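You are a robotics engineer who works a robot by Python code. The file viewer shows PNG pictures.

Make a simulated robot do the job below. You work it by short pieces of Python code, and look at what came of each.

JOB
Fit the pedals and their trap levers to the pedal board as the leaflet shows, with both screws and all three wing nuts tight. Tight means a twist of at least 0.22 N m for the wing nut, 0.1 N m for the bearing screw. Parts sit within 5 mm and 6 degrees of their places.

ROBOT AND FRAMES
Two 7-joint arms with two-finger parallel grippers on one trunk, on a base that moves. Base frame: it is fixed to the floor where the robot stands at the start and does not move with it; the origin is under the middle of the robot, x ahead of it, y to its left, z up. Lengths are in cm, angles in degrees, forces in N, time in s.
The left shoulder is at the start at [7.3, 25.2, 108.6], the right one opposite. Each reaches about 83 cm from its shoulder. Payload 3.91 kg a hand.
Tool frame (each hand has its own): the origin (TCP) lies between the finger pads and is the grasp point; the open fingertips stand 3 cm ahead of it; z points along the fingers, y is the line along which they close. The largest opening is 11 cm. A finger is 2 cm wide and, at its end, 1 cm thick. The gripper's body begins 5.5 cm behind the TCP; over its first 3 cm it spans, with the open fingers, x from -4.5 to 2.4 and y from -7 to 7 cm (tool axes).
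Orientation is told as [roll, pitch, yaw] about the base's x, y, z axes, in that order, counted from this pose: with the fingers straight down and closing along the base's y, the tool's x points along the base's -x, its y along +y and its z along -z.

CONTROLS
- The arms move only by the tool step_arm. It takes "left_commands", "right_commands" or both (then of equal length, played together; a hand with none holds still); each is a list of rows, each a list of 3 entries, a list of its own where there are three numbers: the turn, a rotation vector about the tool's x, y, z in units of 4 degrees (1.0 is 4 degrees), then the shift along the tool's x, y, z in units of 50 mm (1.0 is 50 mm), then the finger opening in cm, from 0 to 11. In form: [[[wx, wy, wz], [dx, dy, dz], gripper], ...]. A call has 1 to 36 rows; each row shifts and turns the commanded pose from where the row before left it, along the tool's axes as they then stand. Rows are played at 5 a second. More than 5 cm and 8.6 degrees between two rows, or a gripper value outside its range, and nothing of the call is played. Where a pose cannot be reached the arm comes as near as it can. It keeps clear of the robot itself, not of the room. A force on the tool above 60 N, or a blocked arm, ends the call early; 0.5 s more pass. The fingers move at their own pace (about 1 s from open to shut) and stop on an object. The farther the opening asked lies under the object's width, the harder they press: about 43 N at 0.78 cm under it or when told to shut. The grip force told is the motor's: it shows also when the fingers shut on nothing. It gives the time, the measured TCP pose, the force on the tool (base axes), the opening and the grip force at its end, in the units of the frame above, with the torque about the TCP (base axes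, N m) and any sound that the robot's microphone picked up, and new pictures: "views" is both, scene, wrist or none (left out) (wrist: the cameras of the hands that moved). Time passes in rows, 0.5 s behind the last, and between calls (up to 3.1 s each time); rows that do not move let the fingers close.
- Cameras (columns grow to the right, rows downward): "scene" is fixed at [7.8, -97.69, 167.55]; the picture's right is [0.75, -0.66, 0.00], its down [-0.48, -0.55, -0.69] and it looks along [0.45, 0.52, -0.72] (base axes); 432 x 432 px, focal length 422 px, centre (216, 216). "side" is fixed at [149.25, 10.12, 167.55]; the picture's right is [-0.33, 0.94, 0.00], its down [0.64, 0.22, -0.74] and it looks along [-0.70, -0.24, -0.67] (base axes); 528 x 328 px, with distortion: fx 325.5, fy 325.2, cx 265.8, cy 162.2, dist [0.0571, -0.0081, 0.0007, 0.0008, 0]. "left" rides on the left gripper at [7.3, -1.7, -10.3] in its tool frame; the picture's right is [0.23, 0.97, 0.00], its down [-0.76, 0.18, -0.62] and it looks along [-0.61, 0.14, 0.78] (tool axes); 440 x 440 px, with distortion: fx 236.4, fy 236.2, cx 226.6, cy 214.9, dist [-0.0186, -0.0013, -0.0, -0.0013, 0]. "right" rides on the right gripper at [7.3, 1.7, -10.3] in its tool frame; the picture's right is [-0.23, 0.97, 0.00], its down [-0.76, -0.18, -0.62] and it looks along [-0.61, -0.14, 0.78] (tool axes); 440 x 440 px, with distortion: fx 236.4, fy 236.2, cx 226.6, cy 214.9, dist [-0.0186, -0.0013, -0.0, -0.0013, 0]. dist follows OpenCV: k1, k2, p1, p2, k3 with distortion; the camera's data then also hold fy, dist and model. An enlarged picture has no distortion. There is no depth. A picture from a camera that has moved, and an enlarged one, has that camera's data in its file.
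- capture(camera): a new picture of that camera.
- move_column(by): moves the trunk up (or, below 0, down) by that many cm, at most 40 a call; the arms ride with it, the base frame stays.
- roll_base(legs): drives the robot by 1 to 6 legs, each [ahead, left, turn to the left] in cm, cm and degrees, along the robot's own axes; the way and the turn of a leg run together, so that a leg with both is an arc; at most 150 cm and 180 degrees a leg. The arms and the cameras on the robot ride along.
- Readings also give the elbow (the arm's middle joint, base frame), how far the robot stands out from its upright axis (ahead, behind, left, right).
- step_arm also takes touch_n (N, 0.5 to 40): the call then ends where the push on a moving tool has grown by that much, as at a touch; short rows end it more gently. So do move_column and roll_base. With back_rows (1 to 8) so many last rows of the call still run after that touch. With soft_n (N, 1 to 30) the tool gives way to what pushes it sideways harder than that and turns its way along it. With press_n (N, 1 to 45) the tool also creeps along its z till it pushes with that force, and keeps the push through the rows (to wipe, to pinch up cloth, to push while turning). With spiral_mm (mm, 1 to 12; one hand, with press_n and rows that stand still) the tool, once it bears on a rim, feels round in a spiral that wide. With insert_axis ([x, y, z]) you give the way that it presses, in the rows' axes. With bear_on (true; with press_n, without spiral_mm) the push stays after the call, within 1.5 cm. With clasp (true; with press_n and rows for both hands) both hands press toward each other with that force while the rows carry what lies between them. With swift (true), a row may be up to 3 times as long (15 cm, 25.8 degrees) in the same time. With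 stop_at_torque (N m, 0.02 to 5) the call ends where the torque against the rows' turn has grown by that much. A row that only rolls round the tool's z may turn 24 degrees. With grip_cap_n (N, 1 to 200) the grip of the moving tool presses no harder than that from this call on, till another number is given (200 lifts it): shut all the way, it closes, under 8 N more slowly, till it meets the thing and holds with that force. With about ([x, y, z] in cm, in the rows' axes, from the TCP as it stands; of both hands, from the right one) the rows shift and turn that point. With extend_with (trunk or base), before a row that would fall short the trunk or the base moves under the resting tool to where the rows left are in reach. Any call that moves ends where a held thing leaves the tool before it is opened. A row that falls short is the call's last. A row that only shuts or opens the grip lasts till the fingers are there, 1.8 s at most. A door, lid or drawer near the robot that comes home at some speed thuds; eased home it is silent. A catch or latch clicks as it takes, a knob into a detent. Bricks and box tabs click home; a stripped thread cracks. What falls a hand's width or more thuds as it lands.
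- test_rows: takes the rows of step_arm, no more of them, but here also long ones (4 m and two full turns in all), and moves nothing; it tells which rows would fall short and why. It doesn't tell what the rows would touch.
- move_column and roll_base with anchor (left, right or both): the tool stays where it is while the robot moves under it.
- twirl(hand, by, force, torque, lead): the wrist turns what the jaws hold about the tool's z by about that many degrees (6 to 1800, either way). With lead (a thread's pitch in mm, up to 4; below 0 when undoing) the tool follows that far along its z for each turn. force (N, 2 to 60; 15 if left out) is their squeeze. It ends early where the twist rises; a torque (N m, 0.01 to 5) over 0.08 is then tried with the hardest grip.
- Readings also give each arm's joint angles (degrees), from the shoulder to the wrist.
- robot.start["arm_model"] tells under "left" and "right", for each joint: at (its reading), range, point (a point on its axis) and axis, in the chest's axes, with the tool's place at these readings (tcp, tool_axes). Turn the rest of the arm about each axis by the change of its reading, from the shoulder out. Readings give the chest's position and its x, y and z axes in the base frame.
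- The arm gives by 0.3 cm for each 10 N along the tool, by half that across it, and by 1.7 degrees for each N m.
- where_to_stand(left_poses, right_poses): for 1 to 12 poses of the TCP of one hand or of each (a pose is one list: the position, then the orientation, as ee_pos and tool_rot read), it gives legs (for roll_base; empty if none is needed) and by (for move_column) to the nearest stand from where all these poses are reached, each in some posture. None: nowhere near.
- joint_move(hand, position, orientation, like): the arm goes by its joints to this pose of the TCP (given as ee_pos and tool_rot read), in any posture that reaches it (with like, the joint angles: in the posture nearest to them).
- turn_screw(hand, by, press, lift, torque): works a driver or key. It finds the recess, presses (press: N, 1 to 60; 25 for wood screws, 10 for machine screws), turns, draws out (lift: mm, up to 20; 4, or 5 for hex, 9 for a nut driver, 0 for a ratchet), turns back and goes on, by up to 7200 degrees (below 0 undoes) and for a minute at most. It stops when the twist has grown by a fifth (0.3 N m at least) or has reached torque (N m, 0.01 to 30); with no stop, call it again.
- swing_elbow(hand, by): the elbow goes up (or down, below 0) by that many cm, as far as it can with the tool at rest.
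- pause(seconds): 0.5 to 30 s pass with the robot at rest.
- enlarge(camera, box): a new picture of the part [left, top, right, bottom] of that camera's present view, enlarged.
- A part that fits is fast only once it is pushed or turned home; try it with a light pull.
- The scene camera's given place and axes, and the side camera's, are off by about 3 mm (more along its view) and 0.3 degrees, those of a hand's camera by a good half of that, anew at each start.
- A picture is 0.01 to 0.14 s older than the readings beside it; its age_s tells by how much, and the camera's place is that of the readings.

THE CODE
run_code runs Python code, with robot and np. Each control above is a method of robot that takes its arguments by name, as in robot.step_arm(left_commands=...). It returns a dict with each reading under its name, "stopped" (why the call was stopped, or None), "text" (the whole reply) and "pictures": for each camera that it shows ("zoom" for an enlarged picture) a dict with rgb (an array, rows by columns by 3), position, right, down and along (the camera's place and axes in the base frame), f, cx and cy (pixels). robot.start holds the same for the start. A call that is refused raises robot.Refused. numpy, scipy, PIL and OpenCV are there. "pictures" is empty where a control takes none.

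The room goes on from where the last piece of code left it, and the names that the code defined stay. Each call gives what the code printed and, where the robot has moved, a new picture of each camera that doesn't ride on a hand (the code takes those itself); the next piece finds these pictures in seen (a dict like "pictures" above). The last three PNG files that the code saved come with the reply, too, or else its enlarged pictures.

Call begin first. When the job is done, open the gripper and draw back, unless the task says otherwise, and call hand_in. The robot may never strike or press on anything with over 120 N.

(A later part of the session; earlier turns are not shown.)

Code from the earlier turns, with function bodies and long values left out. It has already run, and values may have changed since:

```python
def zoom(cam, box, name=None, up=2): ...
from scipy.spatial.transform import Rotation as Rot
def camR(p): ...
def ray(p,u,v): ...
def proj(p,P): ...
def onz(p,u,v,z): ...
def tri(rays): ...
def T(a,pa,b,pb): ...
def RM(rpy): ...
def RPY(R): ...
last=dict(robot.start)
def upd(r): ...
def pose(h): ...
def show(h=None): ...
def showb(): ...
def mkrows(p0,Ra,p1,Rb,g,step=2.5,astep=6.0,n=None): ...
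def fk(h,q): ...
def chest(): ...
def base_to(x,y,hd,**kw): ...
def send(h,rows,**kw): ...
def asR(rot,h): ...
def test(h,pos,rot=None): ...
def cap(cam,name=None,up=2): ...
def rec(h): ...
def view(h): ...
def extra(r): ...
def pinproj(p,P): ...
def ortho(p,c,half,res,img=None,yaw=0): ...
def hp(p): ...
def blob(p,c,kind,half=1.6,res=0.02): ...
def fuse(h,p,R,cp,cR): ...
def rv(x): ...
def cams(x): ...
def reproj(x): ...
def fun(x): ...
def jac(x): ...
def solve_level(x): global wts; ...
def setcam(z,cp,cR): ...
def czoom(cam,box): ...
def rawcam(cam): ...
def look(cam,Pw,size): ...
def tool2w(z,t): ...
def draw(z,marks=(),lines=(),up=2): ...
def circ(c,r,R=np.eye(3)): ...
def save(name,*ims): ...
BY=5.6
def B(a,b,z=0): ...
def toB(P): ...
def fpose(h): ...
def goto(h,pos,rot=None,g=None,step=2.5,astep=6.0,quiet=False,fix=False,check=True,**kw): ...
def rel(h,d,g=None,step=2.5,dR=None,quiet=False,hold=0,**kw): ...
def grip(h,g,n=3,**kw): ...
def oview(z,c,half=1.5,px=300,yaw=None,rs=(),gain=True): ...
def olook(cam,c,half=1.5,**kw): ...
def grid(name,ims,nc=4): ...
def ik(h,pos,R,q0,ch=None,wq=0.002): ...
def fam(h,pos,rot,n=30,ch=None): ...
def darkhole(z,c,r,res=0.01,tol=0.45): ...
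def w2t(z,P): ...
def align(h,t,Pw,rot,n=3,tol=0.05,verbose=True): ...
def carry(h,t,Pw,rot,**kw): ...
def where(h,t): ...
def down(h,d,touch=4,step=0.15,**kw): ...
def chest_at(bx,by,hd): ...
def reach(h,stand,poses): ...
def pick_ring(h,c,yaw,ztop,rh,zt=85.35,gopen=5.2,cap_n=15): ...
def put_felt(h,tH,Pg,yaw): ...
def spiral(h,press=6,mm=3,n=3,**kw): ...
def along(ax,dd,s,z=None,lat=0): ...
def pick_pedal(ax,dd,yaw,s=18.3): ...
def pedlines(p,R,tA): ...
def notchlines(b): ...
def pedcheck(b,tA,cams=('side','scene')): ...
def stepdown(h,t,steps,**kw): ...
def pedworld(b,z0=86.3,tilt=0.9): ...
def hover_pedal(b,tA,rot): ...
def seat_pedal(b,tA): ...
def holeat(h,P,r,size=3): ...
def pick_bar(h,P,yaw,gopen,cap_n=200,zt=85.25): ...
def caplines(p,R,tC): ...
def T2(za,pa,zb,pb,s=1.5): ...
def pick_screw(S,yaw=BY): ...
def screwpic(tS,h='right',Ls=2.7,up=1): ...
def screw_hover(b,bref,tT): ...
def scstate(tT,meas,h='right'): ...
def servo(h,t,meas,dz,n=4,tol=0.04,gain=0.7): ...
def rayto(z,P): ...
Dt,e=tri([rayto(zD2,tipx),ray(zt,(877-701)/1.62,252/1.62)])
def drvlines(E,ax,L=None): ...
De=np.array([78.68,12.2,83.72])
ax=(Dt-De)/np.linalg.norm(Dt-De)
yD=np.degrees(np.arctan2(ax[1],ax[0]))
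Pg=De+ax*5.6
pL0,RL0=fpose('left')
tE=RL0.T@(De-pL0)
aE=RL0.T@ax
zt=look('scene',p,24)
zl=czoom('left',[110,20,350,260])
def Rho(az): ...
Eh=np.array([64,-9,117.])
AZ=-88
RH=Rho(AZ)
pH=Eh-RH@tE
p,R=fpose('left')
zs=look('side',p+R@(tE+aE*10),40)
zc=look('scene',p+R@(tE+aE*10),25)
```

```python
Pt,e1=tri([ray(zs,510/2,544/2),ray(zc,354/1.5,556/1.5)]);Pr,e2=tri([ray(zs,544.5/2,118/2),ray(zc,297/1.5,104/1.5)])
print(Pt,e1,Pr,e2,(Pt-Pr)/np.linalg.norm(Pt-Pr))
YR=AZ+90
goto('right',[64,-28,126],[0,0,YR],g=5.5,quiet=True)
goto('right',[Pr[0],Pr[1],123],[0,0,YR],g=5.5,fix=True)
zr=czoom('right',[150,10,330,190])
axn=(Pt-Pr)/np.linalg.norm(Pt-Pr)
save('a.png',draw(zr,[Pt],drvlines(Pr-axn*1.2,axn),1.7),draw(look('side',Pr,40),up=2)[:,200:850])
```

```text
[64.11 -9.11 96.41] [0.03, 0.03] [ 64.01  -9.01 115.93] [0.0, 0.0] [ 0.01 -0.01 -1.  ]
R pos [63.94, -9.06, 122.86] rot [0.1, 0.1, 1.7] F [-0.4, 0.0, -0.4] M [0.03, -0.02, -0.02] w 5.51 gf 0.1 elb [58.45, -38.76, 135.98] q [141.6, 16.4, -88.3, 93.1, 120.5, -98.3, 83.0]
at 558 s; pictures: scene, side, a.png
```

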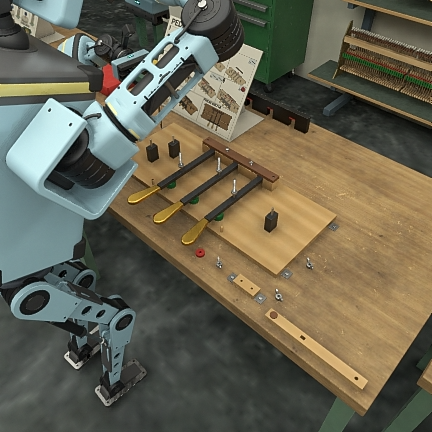

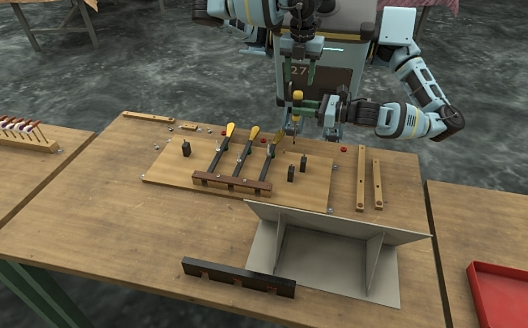

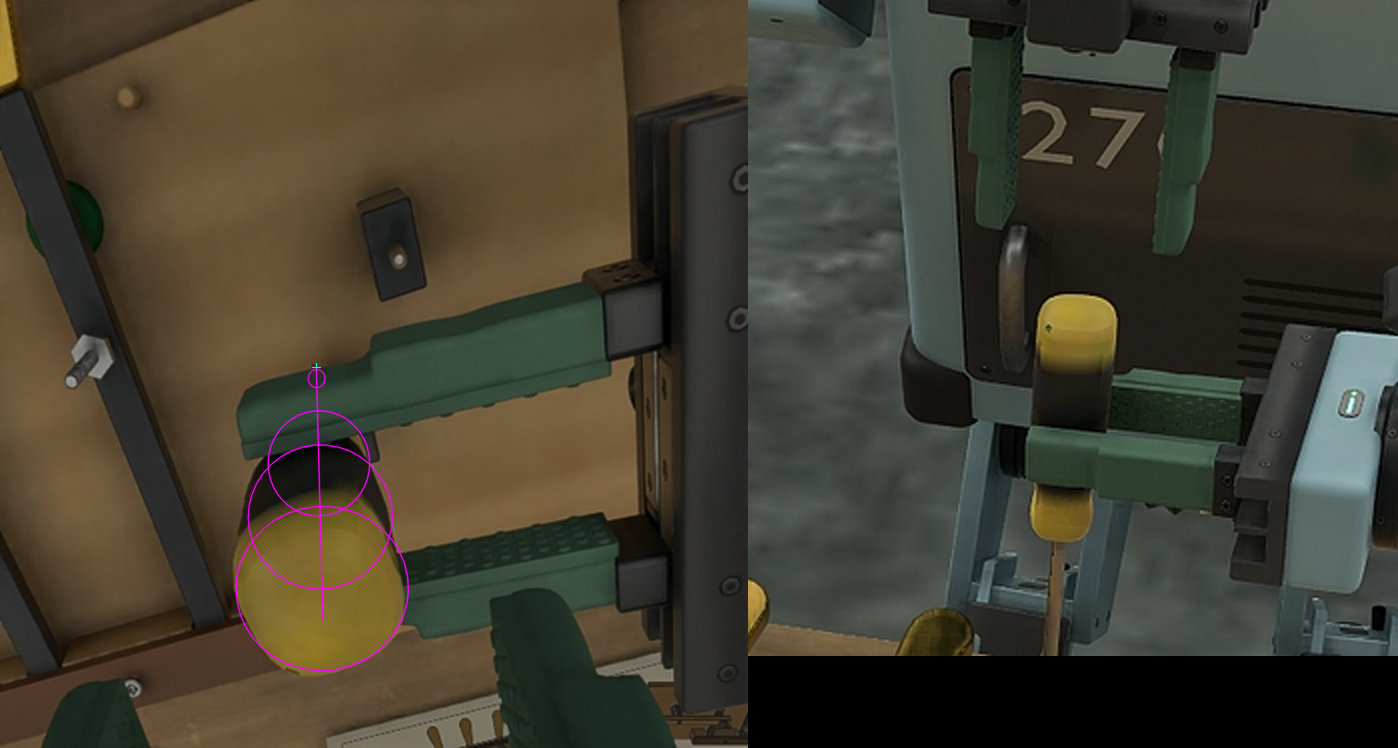

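```python
Rg=Rot.align_vectors([axn],[[0,0,-1]])[0].as_matrix()@RM([0,0,YR])
E0=Pr-axn*1.15;print(E0)
for s in (1.5,2.2,3.0): print(s,test('right',E0+axn*s,Rg)['text'][:250])
goto('right',E0-axn*1.0,Rg,g=4.8,step=1,quiet=True,touch_n=5)
align('right',[0,0,0],E0-axn*1.0,Rg,n=2)
zr=czoom('right',[150,70,310,230])
save('a.png',draw(zr,[Pt],drvlines(E0,axn),1.3),draw(look('side',Pr,25),up=1.7)[:,200:700])
```

```text
[ 64.    -9.01 117.08]
1.5 every row is in reach
2.2 every row is in reach
3.0 every row is in reach
aligned err [0.   0.05 0.03] [ 0.28  0.23 -0.11] iters 2
at 562 s; pictures: scene, side, a.png
```

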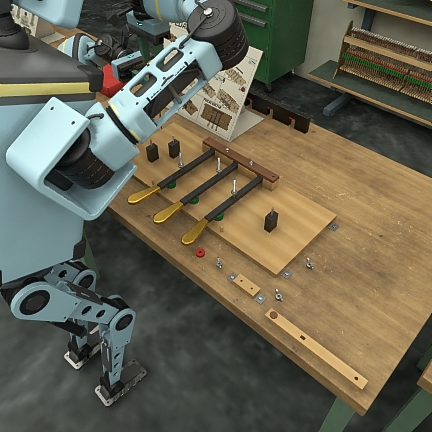

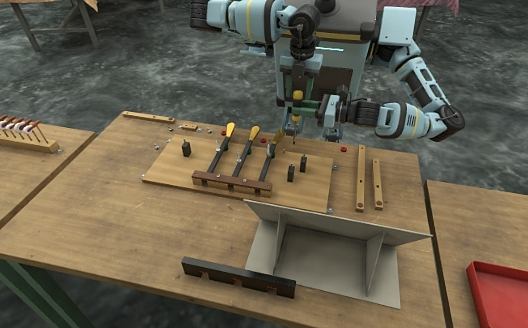

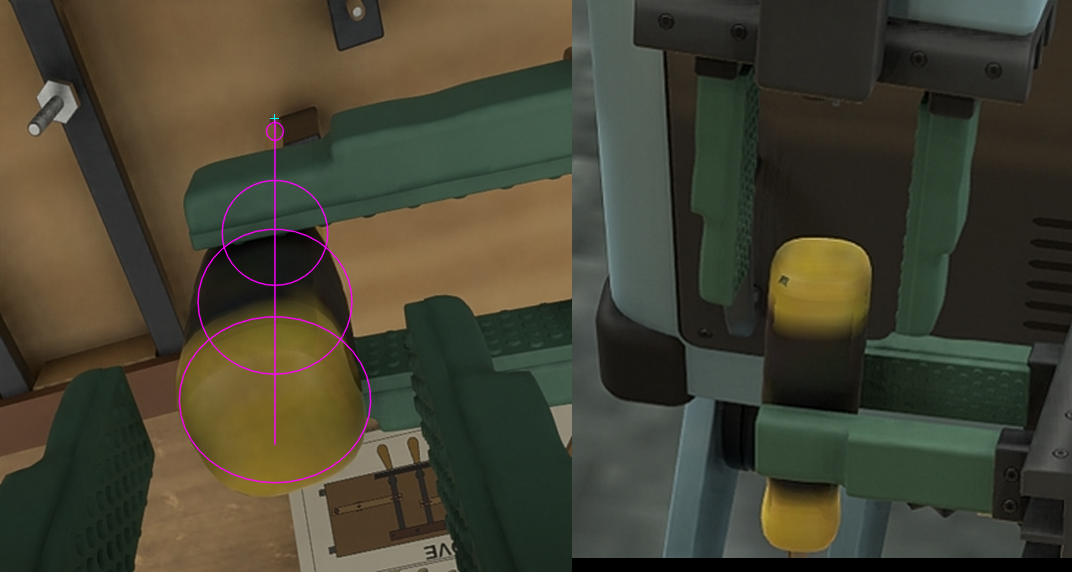

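```python
r=down('right',3.8,touch=4,step=0.4)
align('right',[0,0,0],E0+axn*2.8,Rg,n=2)
grip('right',0,n=6,grip_cap_n=200);show('left')
HO=dict(pl=fpose('left'),pr=fpose('right'),base=list(last['robot x, y, heading']),ql=last['left_joint angles'])
assert last['right_grip_width']>2.7
grip('left',6.0,n=4);show('right')
pl,Rl=HO['pl']
rel('left',-Rl[:,2]*9,step=1.5,touch_n=6)
p,R=fpose('right')
zr=czoom('right',[170,50,290,170]);zs=look('side',p+R@[0,0,9],36);zc=look('scene',p+R@[0,0,9],25)
ln=drvlines(p+R@[0,0,-2.8],R[:,2],20.65)
save('a.png',draw(zr,[],ln,1.4),draw(zs,[],ln,2)[:,350:750],draw(zc,[],ln,1.5)[:,100:550])
```

```text
down 3.76 of 3.8 pos [64.0, -9.05, 114.23] F [-0.3, -0.9, 0.0] M [0.03, -0.03, 0.0] w 4.82 None
aligned err [-0.07 -0.    0.01] [-0.11 -0.18 -0.11] iters 2
R pos [64.14, -9.01, 114.3] rot [-0.2, 0.0, 1.9] F [-0.7, -0.3, 0.4] M [-0.01, 0.03, 0.12] w 2.89 gf 42.9 elb [60.11, -39.45, 132.46] q [136.0, 17.9, -94.3, 101.8, 114.0, -89.0, 86.4]
L pos [63.99, -7.23, 111.65] rot [2.2, 86.7, 94.0] F [1.0, -0.5, -0.3] M [0.01, -0.03, -0.15] w 3.24 gf 43.1 elb [46.11, 36.03, 103.31] q [73.1, 38.2, -55.6, 117.0, -60.0, 35.7, -48.7]
L pos [63.99, -7.23, 111.65] rot [2.3, 86.8, 94.2] F [-0.2, 0.3, -0.8] M [-0.01, 0.0, -0.01] w 5.99 gf 0.1 elb [46.59, 36.08, 103.49] q [73.1, 38.2, -55.6, 117.0, -60.0, 35.7, -48.7]
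R pos [64.15, -9.02, 114.27] rot [-0.1, -0.2, 1.6] F [0.0, 0.3, 0.1] M [-0.01, 0.0, 0.03] w 2.89 gf 43.1 elb [60.11, -39.45, 132.46] q [136.0, 17.9, -94.3, 101.9, 114.0, -89.0, 86.6]
L pos [63.64, 1.95, 112.13] rot [1.8, 86.8, 93.6] F [-0.5, 0.6, 0.2] M [-0.01, 0.0, -0.01] w 5.99 gf 0.1 elb [41.01, 40.43, 103.96] q [65.4, 48.7, -43.3, 117.2, -47.4, 46.4, -58.2]
at 572 s; pictures: scene, side, a.png
```

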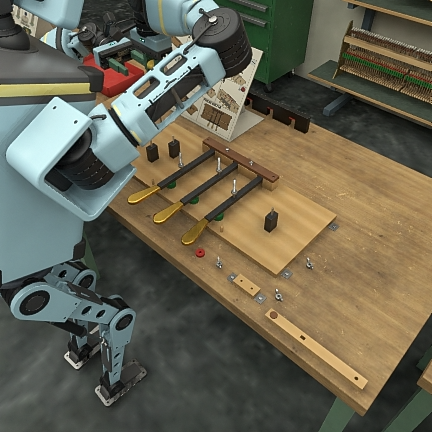

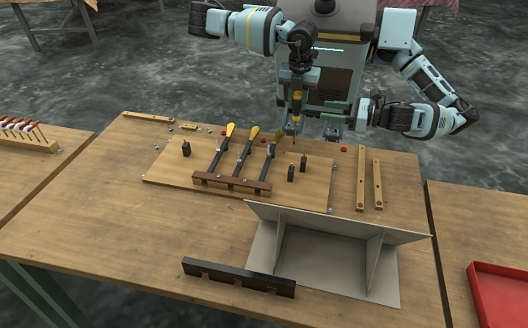

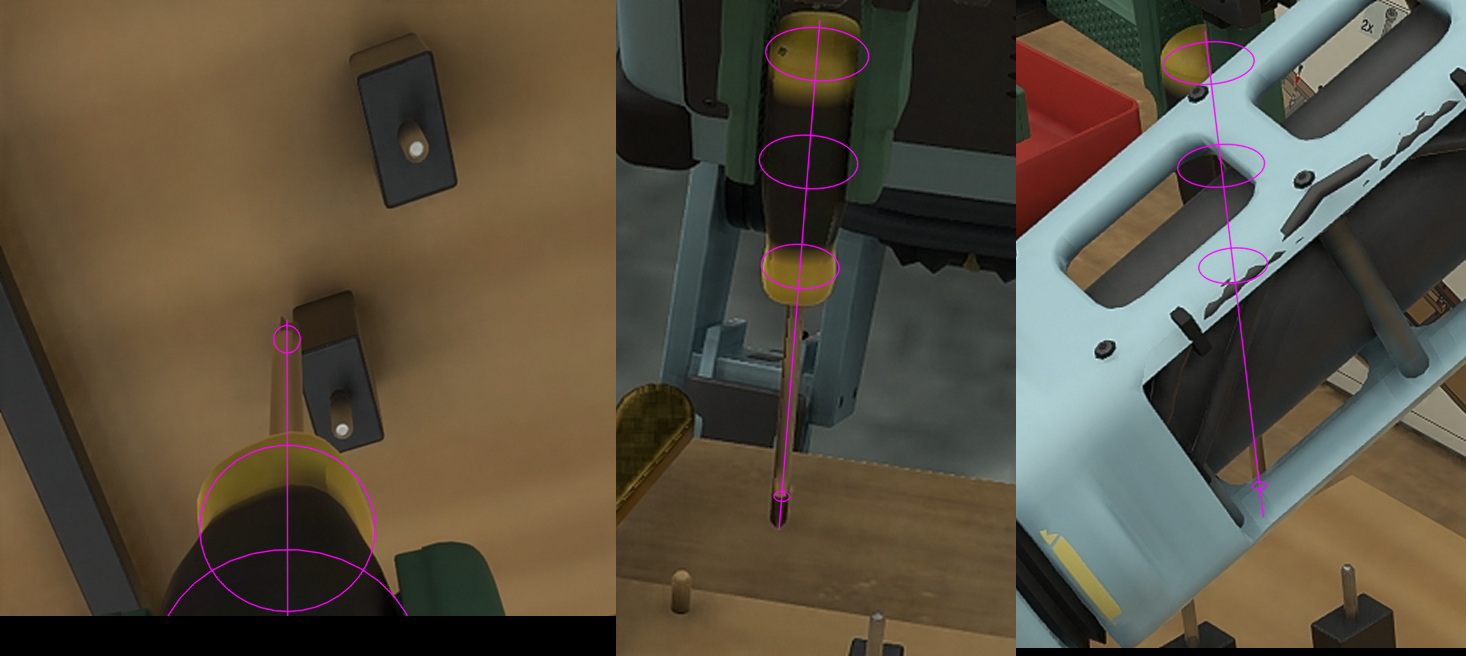

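```python
tD=np.array([0.04,0,17.82])
rel('left',[-6,9,3],quiet=True)
goto('right',[66,-14,119],[0,0,BY],quiet=True)
r=base_to(26,-26,8)
def drv_hover(b,yaw=BY,zh=88.9):
    h='right';Hh=B(0,b,zh)
    carry(h,tD,Hh+[0,0,9],[0,0,yaw],quiet=True)
    carry(h,tD,Hh+[0,0,0.7],[0,0,yaw],step=1.2,quiet=True)
    align(h,tD,Hh+[0,0,0.7],[0,0,yaw]);show(h)
def drv_pics(b,zh=88.9):
    Hh=B(0,b,zh);zr=look('right',Hh+[0,0,0.5],3);zs=look('side',Hh,8)
    T_=tool2w(zr,tD);ln=[circ(Hh,0.42),[T_,T_+[0,0,1.5]]]
    return np.clip(draw(zr,[],ln,2)[200:680,200:680].astype(float)*1.5,0,255).astype(np.uint8),draw(zs,[],ln,4)[416:896,816:1296]
drv_hover(4.75)
save('a.png',*drv_pics(4.75))
```

```text
base [25.57, -25.61, 7.7] chest [29.03, -25.18, 119.89] [0.9271, 0.1241, -0.3537] trunk [-44.9, 6.5] out [46.9, 28.0, 63.2, 42.6]
aligned err [-0.13  0.05 -0.09] [-0.03  0.35 -0.05] iters 3
R pos [78.85, -21.86, 107.5] rot [-0.1, -0.5, 5.6] F [0.4, -0.4, -1.2] M [0.0, -0.01, 0.03] w 2.89 gf 42.9 elb [66.53, -50.36, 127.21] q [125.1, 12.8, -99.0, 79.2, 104.6, -87.1, 66.9]
at 582 s; pictures: scene, side, a.png
```

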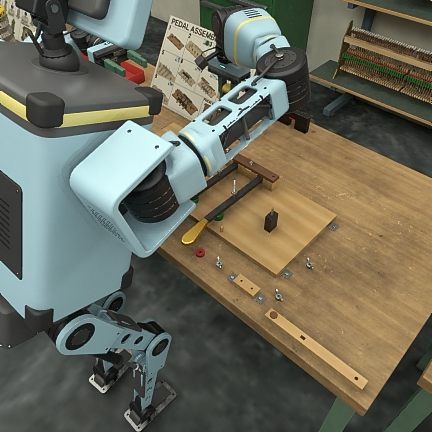

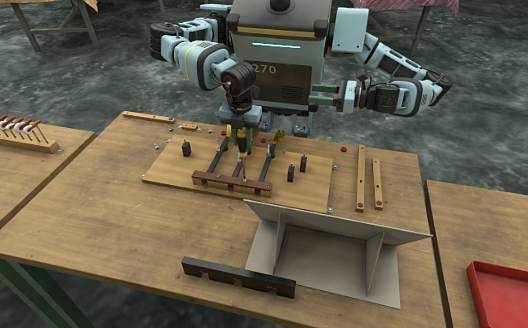

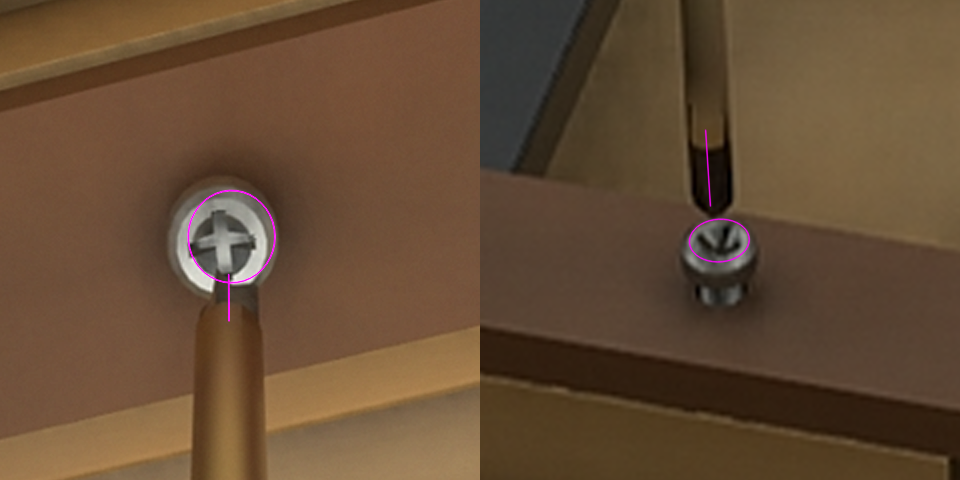

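```python
rel('right',[-0.12,-0.02,-0.1],quiet=True)
r=upd(robot.turn_screw(hand='right',by=2700,press=10,torque=0.2));extra(r);show('right')
print(toB(where('right',tD)))
save('a.png',*drv_pics(4.75,88.32))
```

```text
Traceback (most recent call last):
  File "code75", line 3, in <module>
    r=upd(robot.turn_screw(hand='right',by=2700,press=10,torque=0.2));extra(r);show('right')
          ~~~~~~~~~~~~~~~~^^^^^^^^^^^^^^^^^^^^^^^^^^^^^^^^^^^^^^^^^^
Refused: null is not a number from 0 to 20
at 582 s; pictures: scene, side
```

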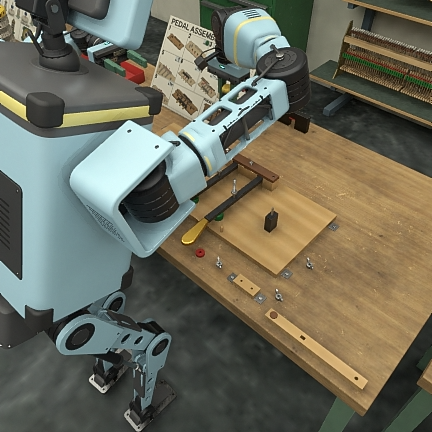

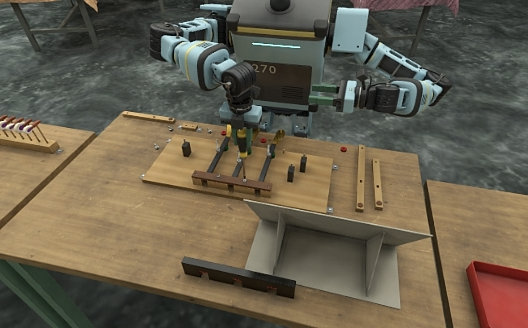

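```python
r=upd(robot.turn_screw(hand='right',by=2700,press=10,lift=4,torque=0.2));extra(r);show('right')
print(toB(where('right',tD)))
save('a.png',*drv_pics(4.75,88.32))
```

```text
>> turned: 655.0
R pos [78.83, -21.77, 106.62] rot [-0.3, 0.0, -59.6] F [-0.7, -0.2, -1.7] M [-0.01, 0.03, 0.0] w 2.89 gf 43.0 elb [67.09, -48.13, 114.22] q [99.7, 8.6, -61.4, 79.0, 73.1, -113.8, 131.3]
[-0.05  4.78 88.83]
at 639 s; pictures: scene, side, a.png
```

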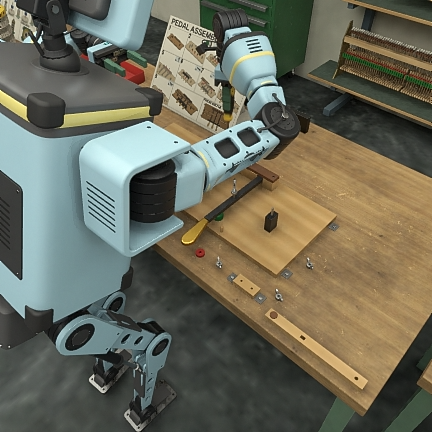

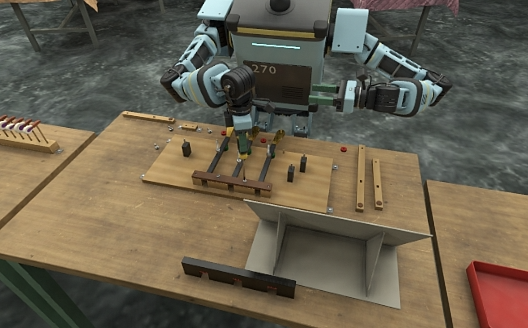

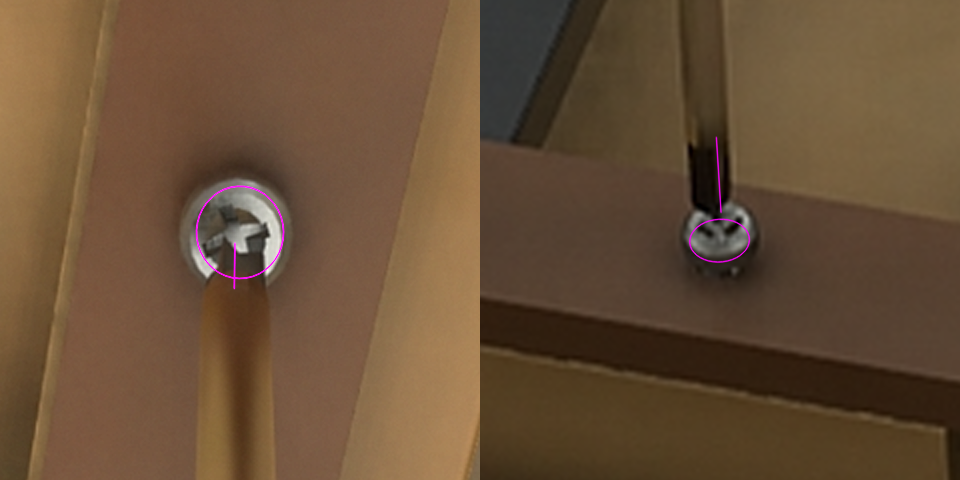

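```python
def drv_reaim(b,zh,yaw=BY):
    h='right';Hh=B(0,b,zh)
    rel(h,[0,0,0.6],quiet=True)
    p,R=fpose(h)
    carry(h,tD,Hh+[0,0,0.8],[0,0,yaw],quiet=True,astep=7)
    align(h,tD,Hh+[0,0,0.6],[0,0,yaw],n=2)
def drv_pics(b,zh=88.9):
    global ZR,ZS
    Hh=B(0,b,zh);ZR=zr=look('right',Hh+[0,0,0.5],3);ZS=zs=look('side',Hh,8)
    T_=tool2w(zr,tD);ln=[circ(Hh,0.42),[T_,T_+[0,0,1.5]]]
    return np.clip(draw(zr,[],ln,2)[200:680,200:680].astype(float)*1.5,0,255).astype(np.uint8),draw(zs,[],ln,4)[416:896,816:1296]
def drvpt(a,b): return tri([ray(ZR,(a[0]+200)/2,(a[1]+200)/2),ray(ZS,(b[0]-480+816)/4,(b[1]+416)/4)])
drv_reaim(4.75,88.65)
save('a.png',*drv_pics(4.75,88.65))
```

```text
aligned err [ 0.01 -0.07 -0.06] [-0.04 -0.05  0.2 ] iters 2
at 643 s; pictures: scene, side, a.png
```

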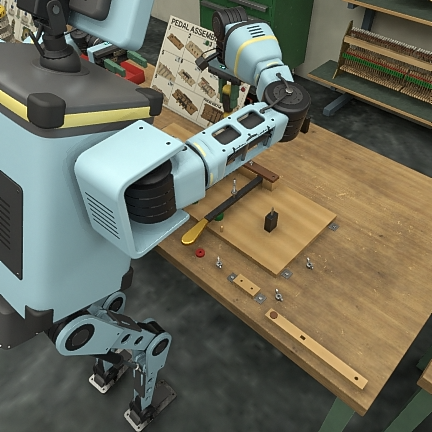

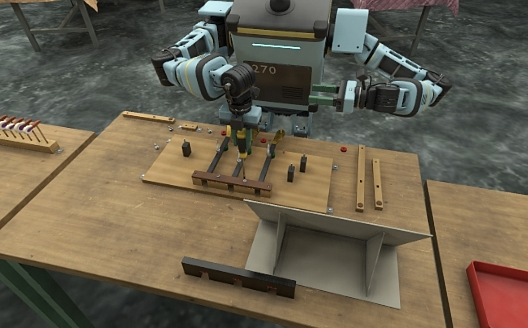

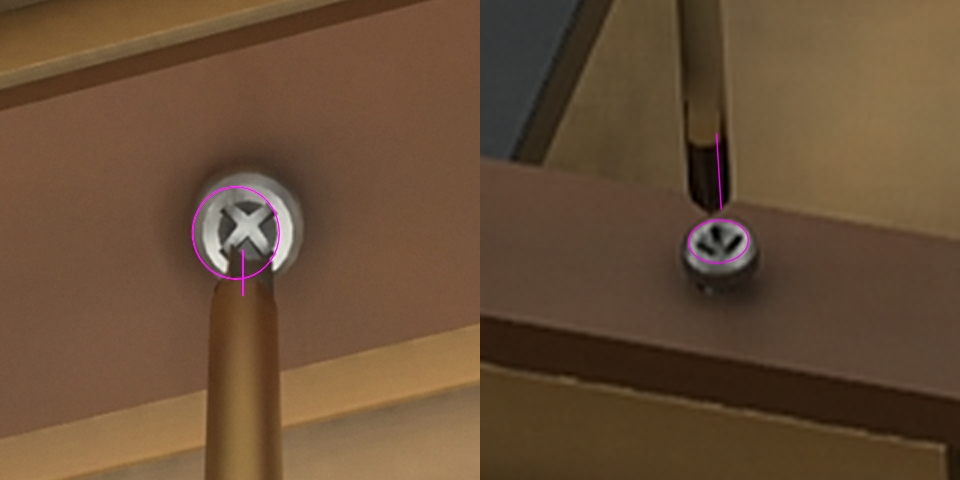

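```python
r=upd(robot.turn_screw(hand='right',by=2000,press=10,lift=4,torque=0.2));extra(r);show('right')
print(toB(where('right',tD)))
drv_reaim(4.75,88.45)
save('a.png',*drv_pics(4.75,88.45))
```

```text
>> turned: 908.0
R pos [78.87, -21.83, 106.44] rot [-0.1, 0.1, -55.5] F [0.7, 1.0, -1.0] M [0.01, 0.01, 0.0] w 2.89 gf 43.5 elb [67.73, -48.78, 115.57] q [103.5, 10.3, -67.0, 79.5, 78.2, -109.8, 128.7]
[ 0.02  4.77 88.65]
aligned err [ 0.01 -0.01 -0.01] [ 0.07 -0.2  -0.04] iters 2
at 702 s; pictures: scene, side, a.png
```

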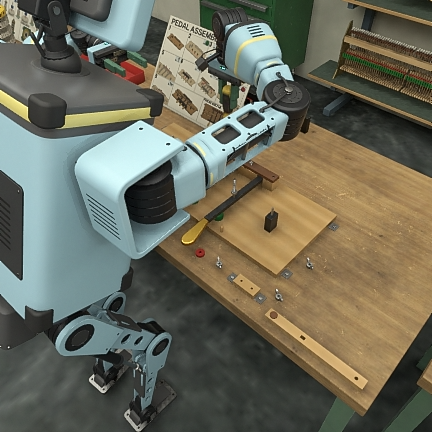

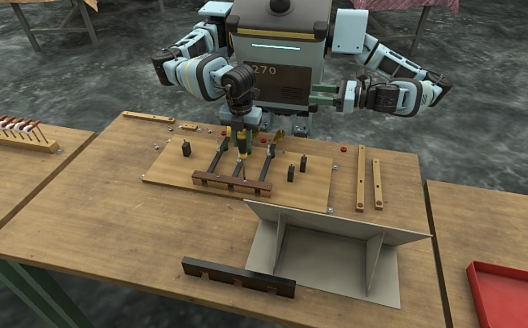

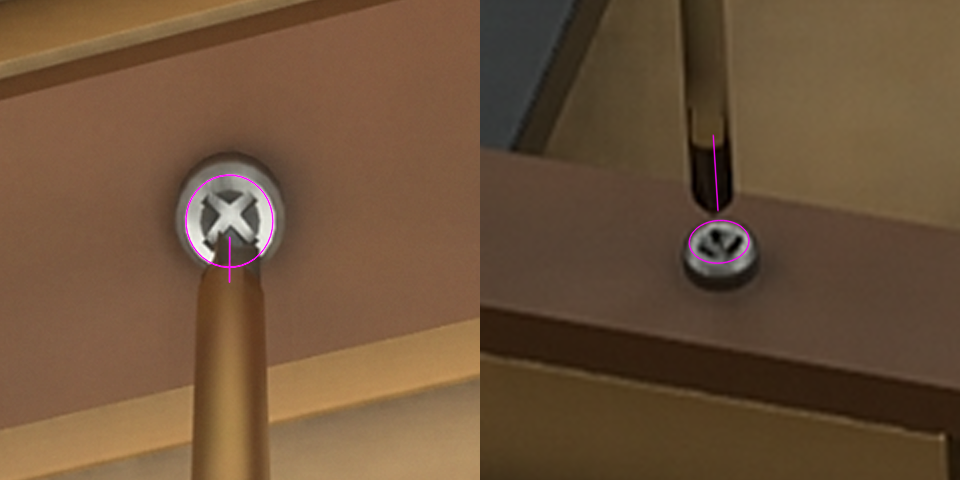

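```python
r=upd(robot.turn_screw(hand='right',by=1200,press=10,lift=4,torque=0.2));extra(r);show('right')
print(toB(where('right',tD)))
drv_reaim(4.75,88.32)
save('a.png',*drv_pics(4.75,88.32))
```

```text
>> turned: 147.0 | stopped: the twist has grown
R pos [78.68, -21.6, 105.79] rot [-0.1, -0.7, -32.1] F [0.1, 0.5, -0.9] M [0.03, 0.0, -0.01] w 2.89 gf 43.3 elb [67.5, -48.74, 114.89] q [102.3, 10.1, -66.6, 80.3, 76.5, -110.0, 105.7]
STOPPED the twist has grown
[-0.05  4.84 88.02]
aligned err [-0.04 -0.04 -0.05] [ 0.21 -0.31  0.07] iters 2
at 730 s; pictures: scene, side, a.png
```

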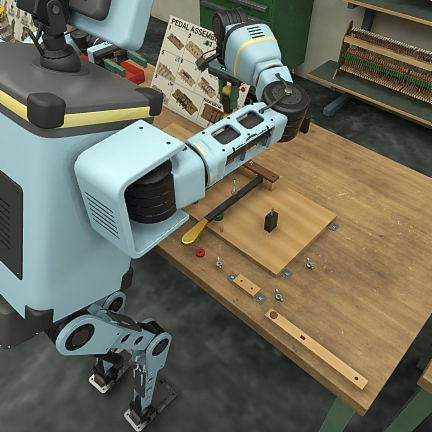

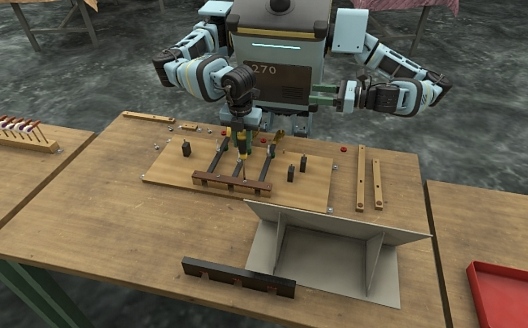

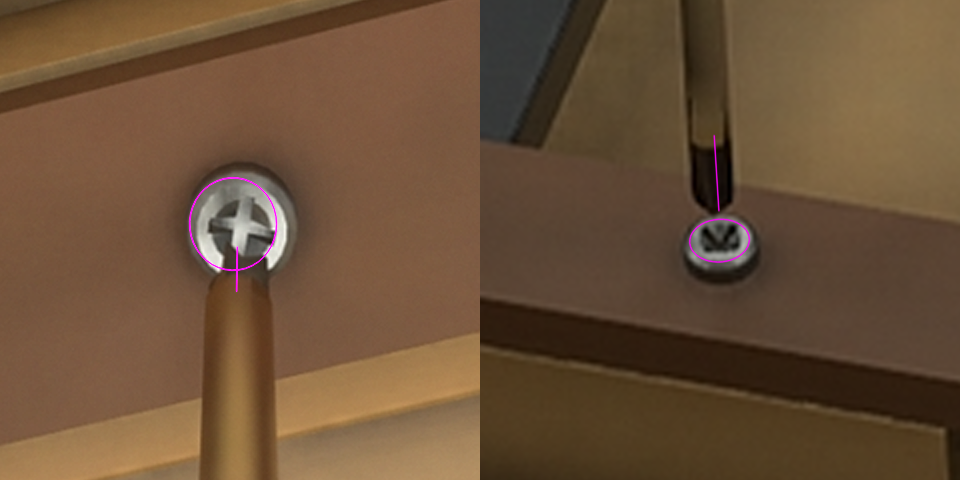

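```python
rel('right',[0,0,4],quiet=True)
carry('right',tD,B(0,-4.75,92),[0,0,BY],quiet=True)
carry('right',tD,B(0,-4.75,89.55),[0,0,BY],step=1,quiet=True)
align('right',tD,B(0,-4.75,89.5),[0,0,BY])
save('a.png',*drv_pics(-4.75,88.9))
```

```text
aligned err [0.05 0.07 0.06] [ 0.17 -0.23  0.03] iters 3
at 734 s; pictures: scene, side, a.png
```

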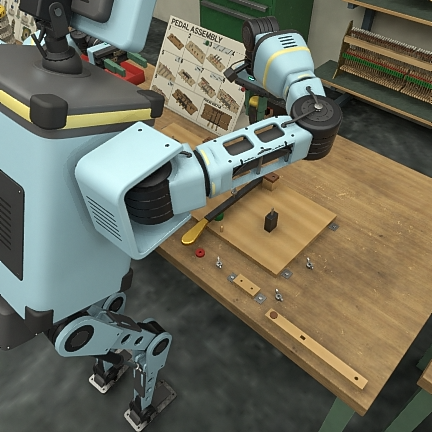

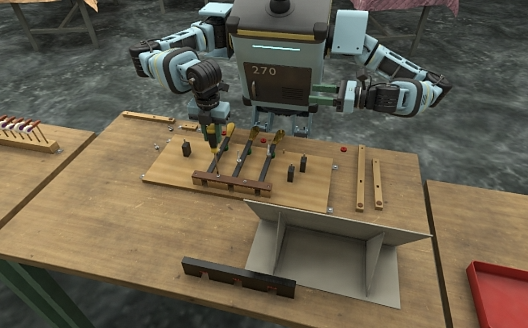

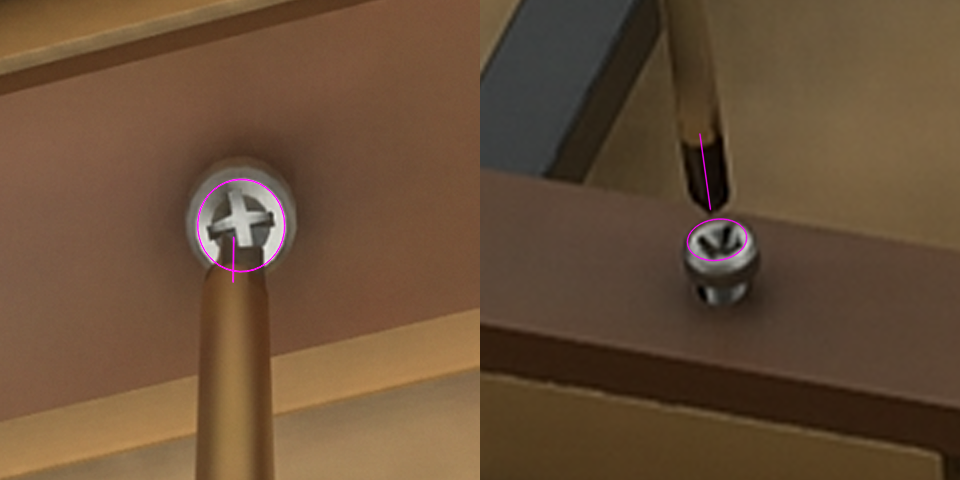

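```python
r=upd(robot.turn_screw(hand='right',by=2400,press=10,lift=4,torque=0.2));extra(r);show('right')
w=toB(where('right',tD));print(w)
zh=88.9-r['turned']/3600
drv_reaim(-4.75,zh)
save('a.png',*drv_pics(-4.75,zh))
```

```text
>> turned: 433.0
R pos [79.7, -31.17, 106.65] rot [-0.3, -0.4, -59.8] F [0.0, -0.2, -0.8] M [0.01, 0.0, 0.01] w 2.89 gf 42.6 elb [66.76, -57.49, 115.94] q [104.8, 25.5, -68.2, 90.1, 83.5, -109.2, 129.8]
[ 0.01 -4.7  88.79]
aligned err [0.08 0.   0.01] [ 0.47 -0.05  0.11] iters 2
at 798 s; pictures: scene, side, a.png
```

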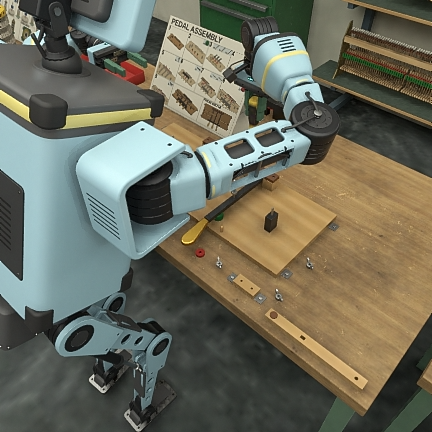

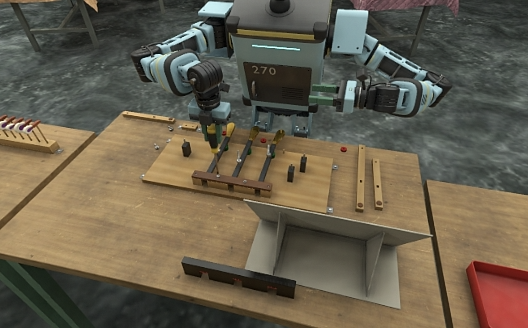

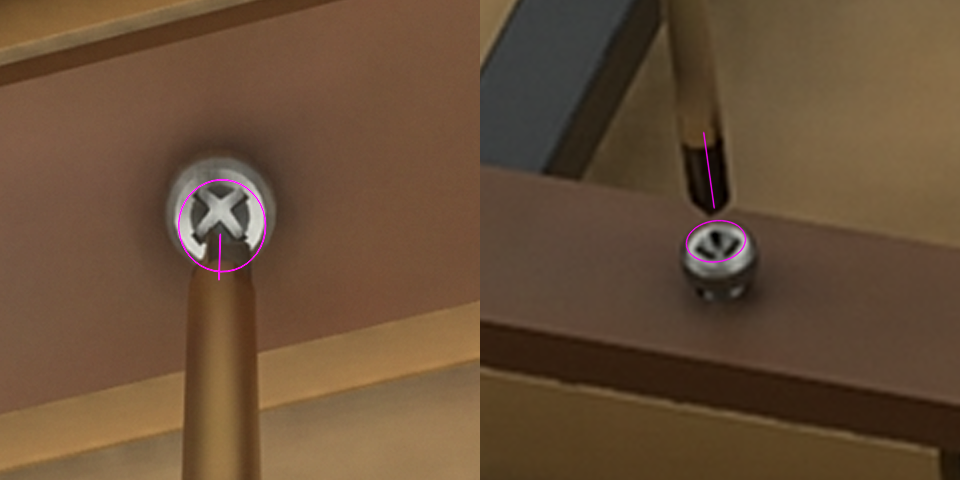

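```python
r=upd(robot.turn_screw(hand='right',by=1800,press=10,lift=4,torque=0.2));extra(r);show('right')
w=toB(where('right',tD));print(w)
zh=max(88.35,zh-r['turned']/3600)
drv_reaim(-4.75,zh)
save('a.png',*drv_pics(-4.75,zh))
```

```text
>> turned: 635.0
R pos [79.64, -31.19, 106.47] rot [-0.1, -0.4, -59.8] F [0.4, -0.4, -0.6] M [-0.01, -0.01, -0.03] w 2.89 gf 42.7 elb [66.77, -57.22, 116.28] q [103.9, 25.6, -68.7, 90.1, 83.2, -108.4, 129.7]
[-0.07 -4.72 88.72]
aligned err [-0.04 -0.08  0.  ] [0.1  0.13 0.4 ] iters 2
at 850 s; pictures: scene, side, a.png
```

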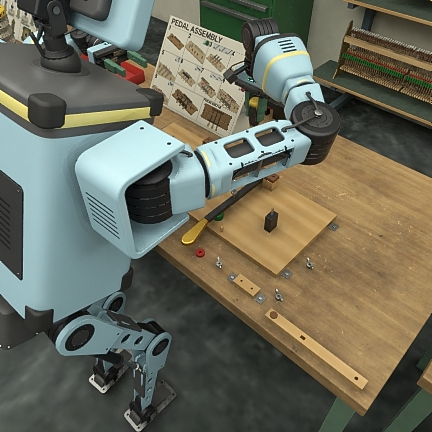

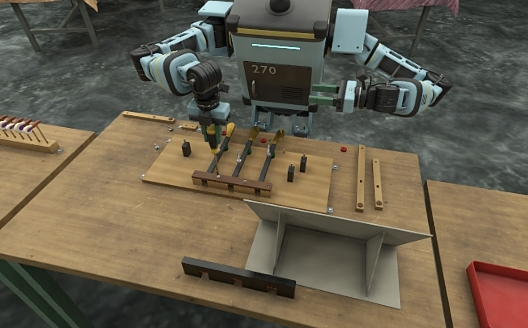

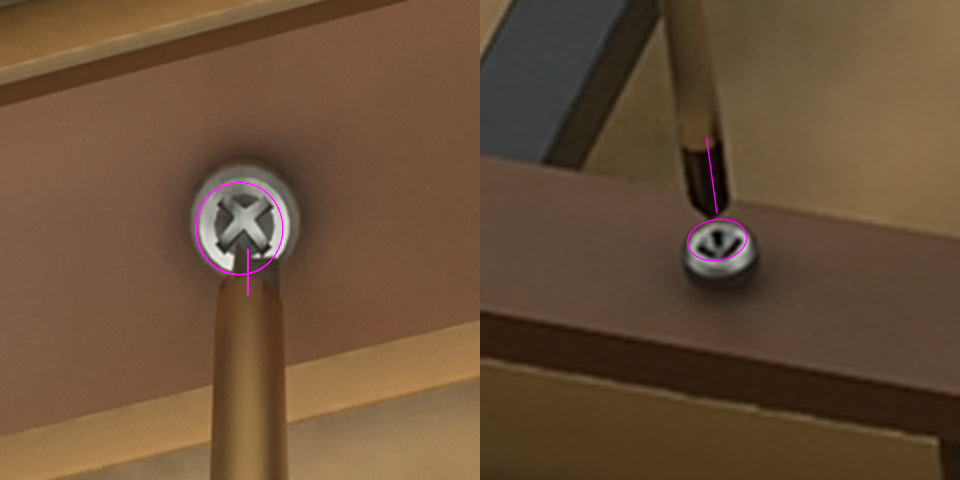

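```python
r=upd(robot.turn_screw(hand='right',by=1200,press=10,lift=4,torque=0.2));extra(r);show('right')
w=toB(where('right',tD));print(w)
zh=88.37
drv_reaim(-4.75,zh)
save('a.png',*drv_pics(-4.75,zh))
```

```text
>> turned: 584.0 | stopped: the twist has grown
R pos [79.56, -31.12, 105.89] rot [-0.1, -0.3, -34.3] F [-0.7, 0.4, -0.4] M [0.02, 0.09, 0.0] w 2.89 gf 42.6 elb [66.9, -57.6, 115.68] q [102.7, 25.6, -68.6, 90.3, 82.2, -108.0, 104.0]
STOPPED the twist has grown
[-0.06 -4.67 88.04]
aligned err [0.   0.05 0.01] [ 0.16 -0.21 -0.03] iters 2
at 897 s; pictures: scene, side, a.png
```

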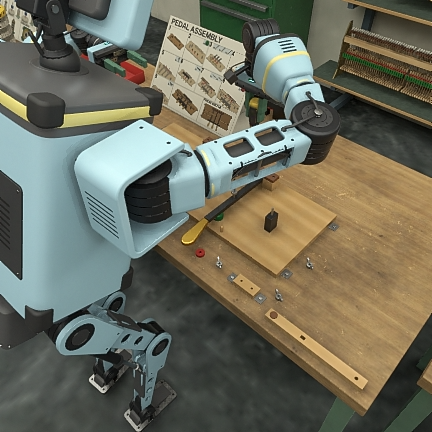

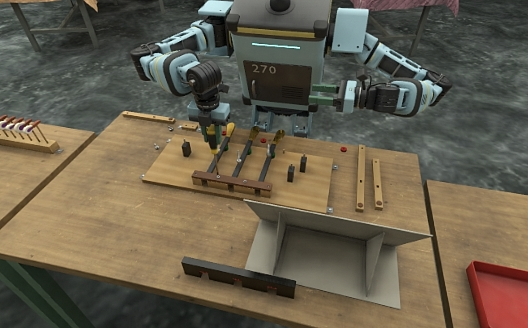

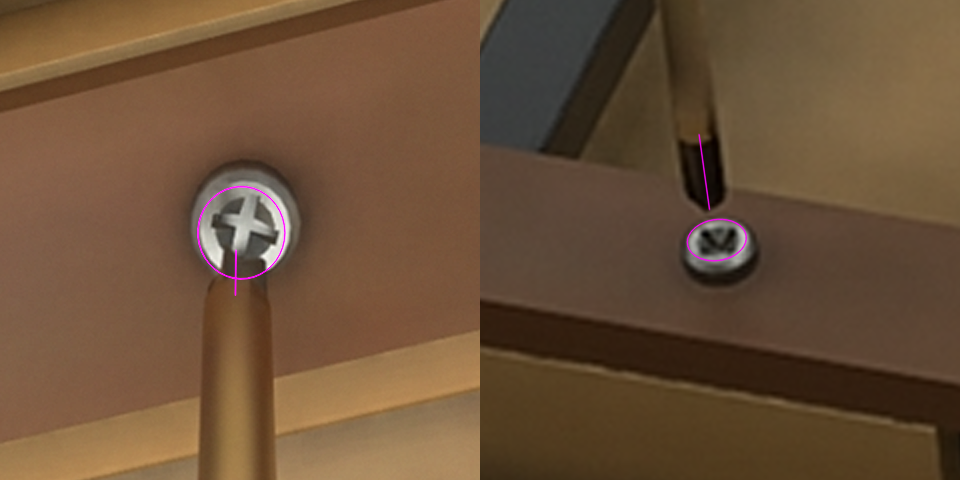

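```python
def mz(h,n=5):
    v=[]
    for i in range(n):
        upd(robot.pause(seconds=0.5));v.append(last[h+'_moment']+last[h+'_force'])
    return np.mean(v,0)
def torque_check(b,yaw0,target=0.16,maxn=14):
    h='right'
    carry(h,tD,B(0,b,89.0),[0,0,yaw0],quiet=True)
    align(h,tD,B(0,b,88.75),[0,0,yaw0],n=3)
    m0=mz(h);print('free',m0)
    r=down(h,1.0,touch=6,step=0.08);print(toB(where(h,tD)))
    for i in range(maxn):
        r=upd(robot.step_arm(right_commands=[[[0,0,0.5],[0,0,0],0.0],[[0,0,0],[0,0,0],0.0],[[0,0,0],[0,0,0],0.0]],press_n=10));extra(r)
        print(last['right_tool_rot'],last['right_ee_pos'],last['right_force'],last['right_moment'])
        if last['right_moment'][2]-m0[2]>target: break
    return m0
m0=torque_check(-4.75,-28)
print('held',mz('right'))
save('a.png',*drv_pics(-4.75,88.37))
```

```text
aligned err [ 0.01 -0.03  0.09] [-0.17 -0.19 -0.16] iters 3
free [ 0.    0.   -0.    0.34  0.06 -0.76]
down 0.61 of 1.0 pos [79.84, -31.23, 105.87] F [-0.7, 0.5, 5.0] M [0.08, 0.14, 0.02] w 2.89 None
[-0.04 -4.6  88.01]
[0.1, 0.2, -30.1] [79.67, -31.31, 105.86] [-1.3, 0.0, 7.5] [0.0, 0.12, 0.03]
[0.2, 0.3, -31.6] [79.71, -31.36, 105.86] [-1.4, -0.3, 7.4] [0.01, 0.16, 0.05]
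[0.2, -0.1, -33.8] [79.69, -31.17, 105.81] [0.0, -0.3, 7.1] [0.02, 0.09, 0.07]
[0.3, 0.1, -36.0] [79.7, -31.21, 105.81] [-1.0, -0.9, 9.4] [0.03, 0.19, 0.05]
[0.4, 0.4, -37.7] [79.74, -31.35, 105.8] [-0.6, 0.2, 11.2] [0.07, 0.22, 0.2]
held [ 0.03  0.17  0.15 -1.12  0.04 10.2 ]
at 912 s; pictures: scene, side, a.png
```

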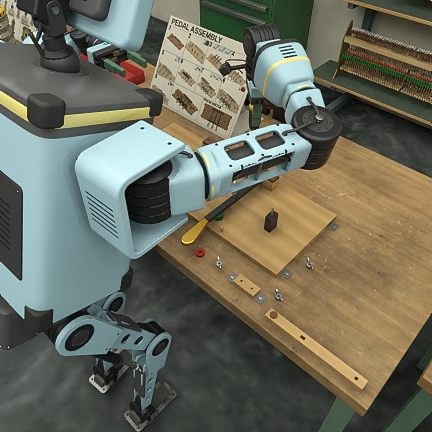

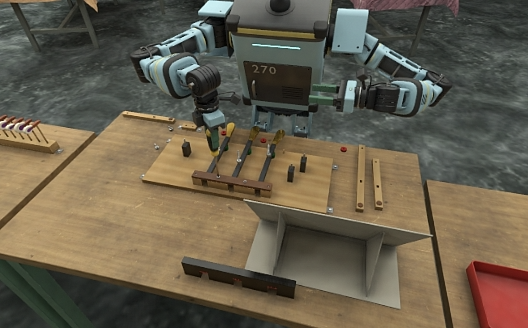

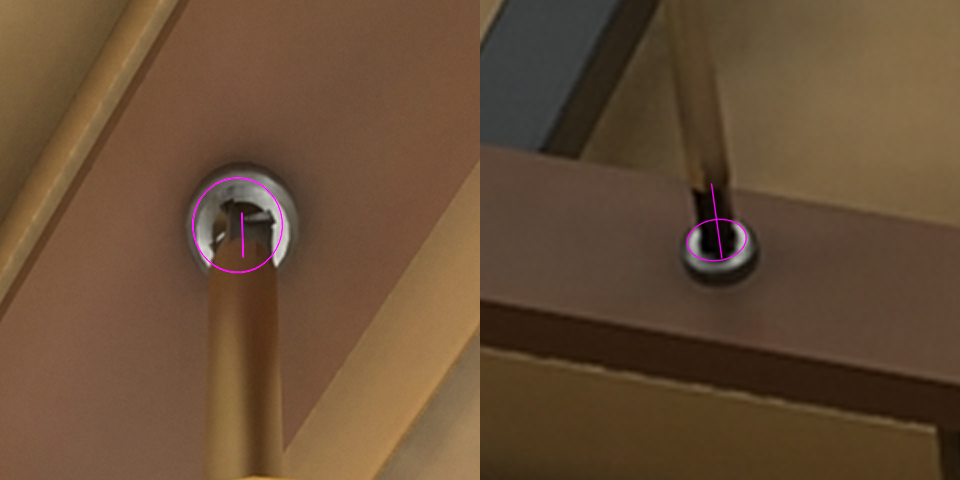

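```python
send('right',[[[0,0,-0.6],[0,0,-0.03],0.0]])
rel('right',[0,0,1.2],step=0.3,quiet=True);rel('right',[0,0,3],quiet=True)
carry('right',tD,B(0,4.75,92),[0,0,-28],quiet=True)
m0=torque_check(4.75,-28,target=0.15)
print('held',mz('right'))
save('a.png',*drv_pics(4.75,88.37))
```

```text
aligned err [ 0.01 -0.03  0.1 ] [-0.03 -0.09  0.07] iters 1
free [-0.02 -0.    0.   -0.24 -0.14 -1.  ]
  >> stopped in row 12 (right hand): the force on the tool changed by as much as was asked; the commanded pose now lies on the row's line, as far along as the tool got
down 0.72 of 1.0 pos [78.9, -21.71, 105.78] F [-0.9, -1.1, 0.3] M [-0.11, 0.05, -0.01] w 2.89 stopped in row 12 (right hand): the force on the tool changed by as much as was asked; the commanded pose now lies on the row's line, as far along as the tool got
[-0.06  4.78 87.95]
[-0.4, 0.1, -29.5] [78.84, -21.72, 105.77] [-1.0, -1.2, 10.5] [-0.19, 0.16, 0.01]
[-0.5, -0.1, -31.7] [78.82, -21.67, 105.77] [-0.3, -1.2, 9.4] [-0.29, 0.14, 0.0]
[-0.3, 0.1, -33.7] [78.84, -21.76, 105.77] [-0.4, -0.2, 10.3] [-0.2, 0.16, 0.1]
[-0.3, 0.0, -35.3] [78.73, -21.64, 105.84] [-1.1, -1.6, 9.2] [-0.16, 0.11, 0.2]
held [-0.19  0.11  0.09 -0.82 -0.9   9.34]
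at 929 s; pictures: scene, side, a.png
```

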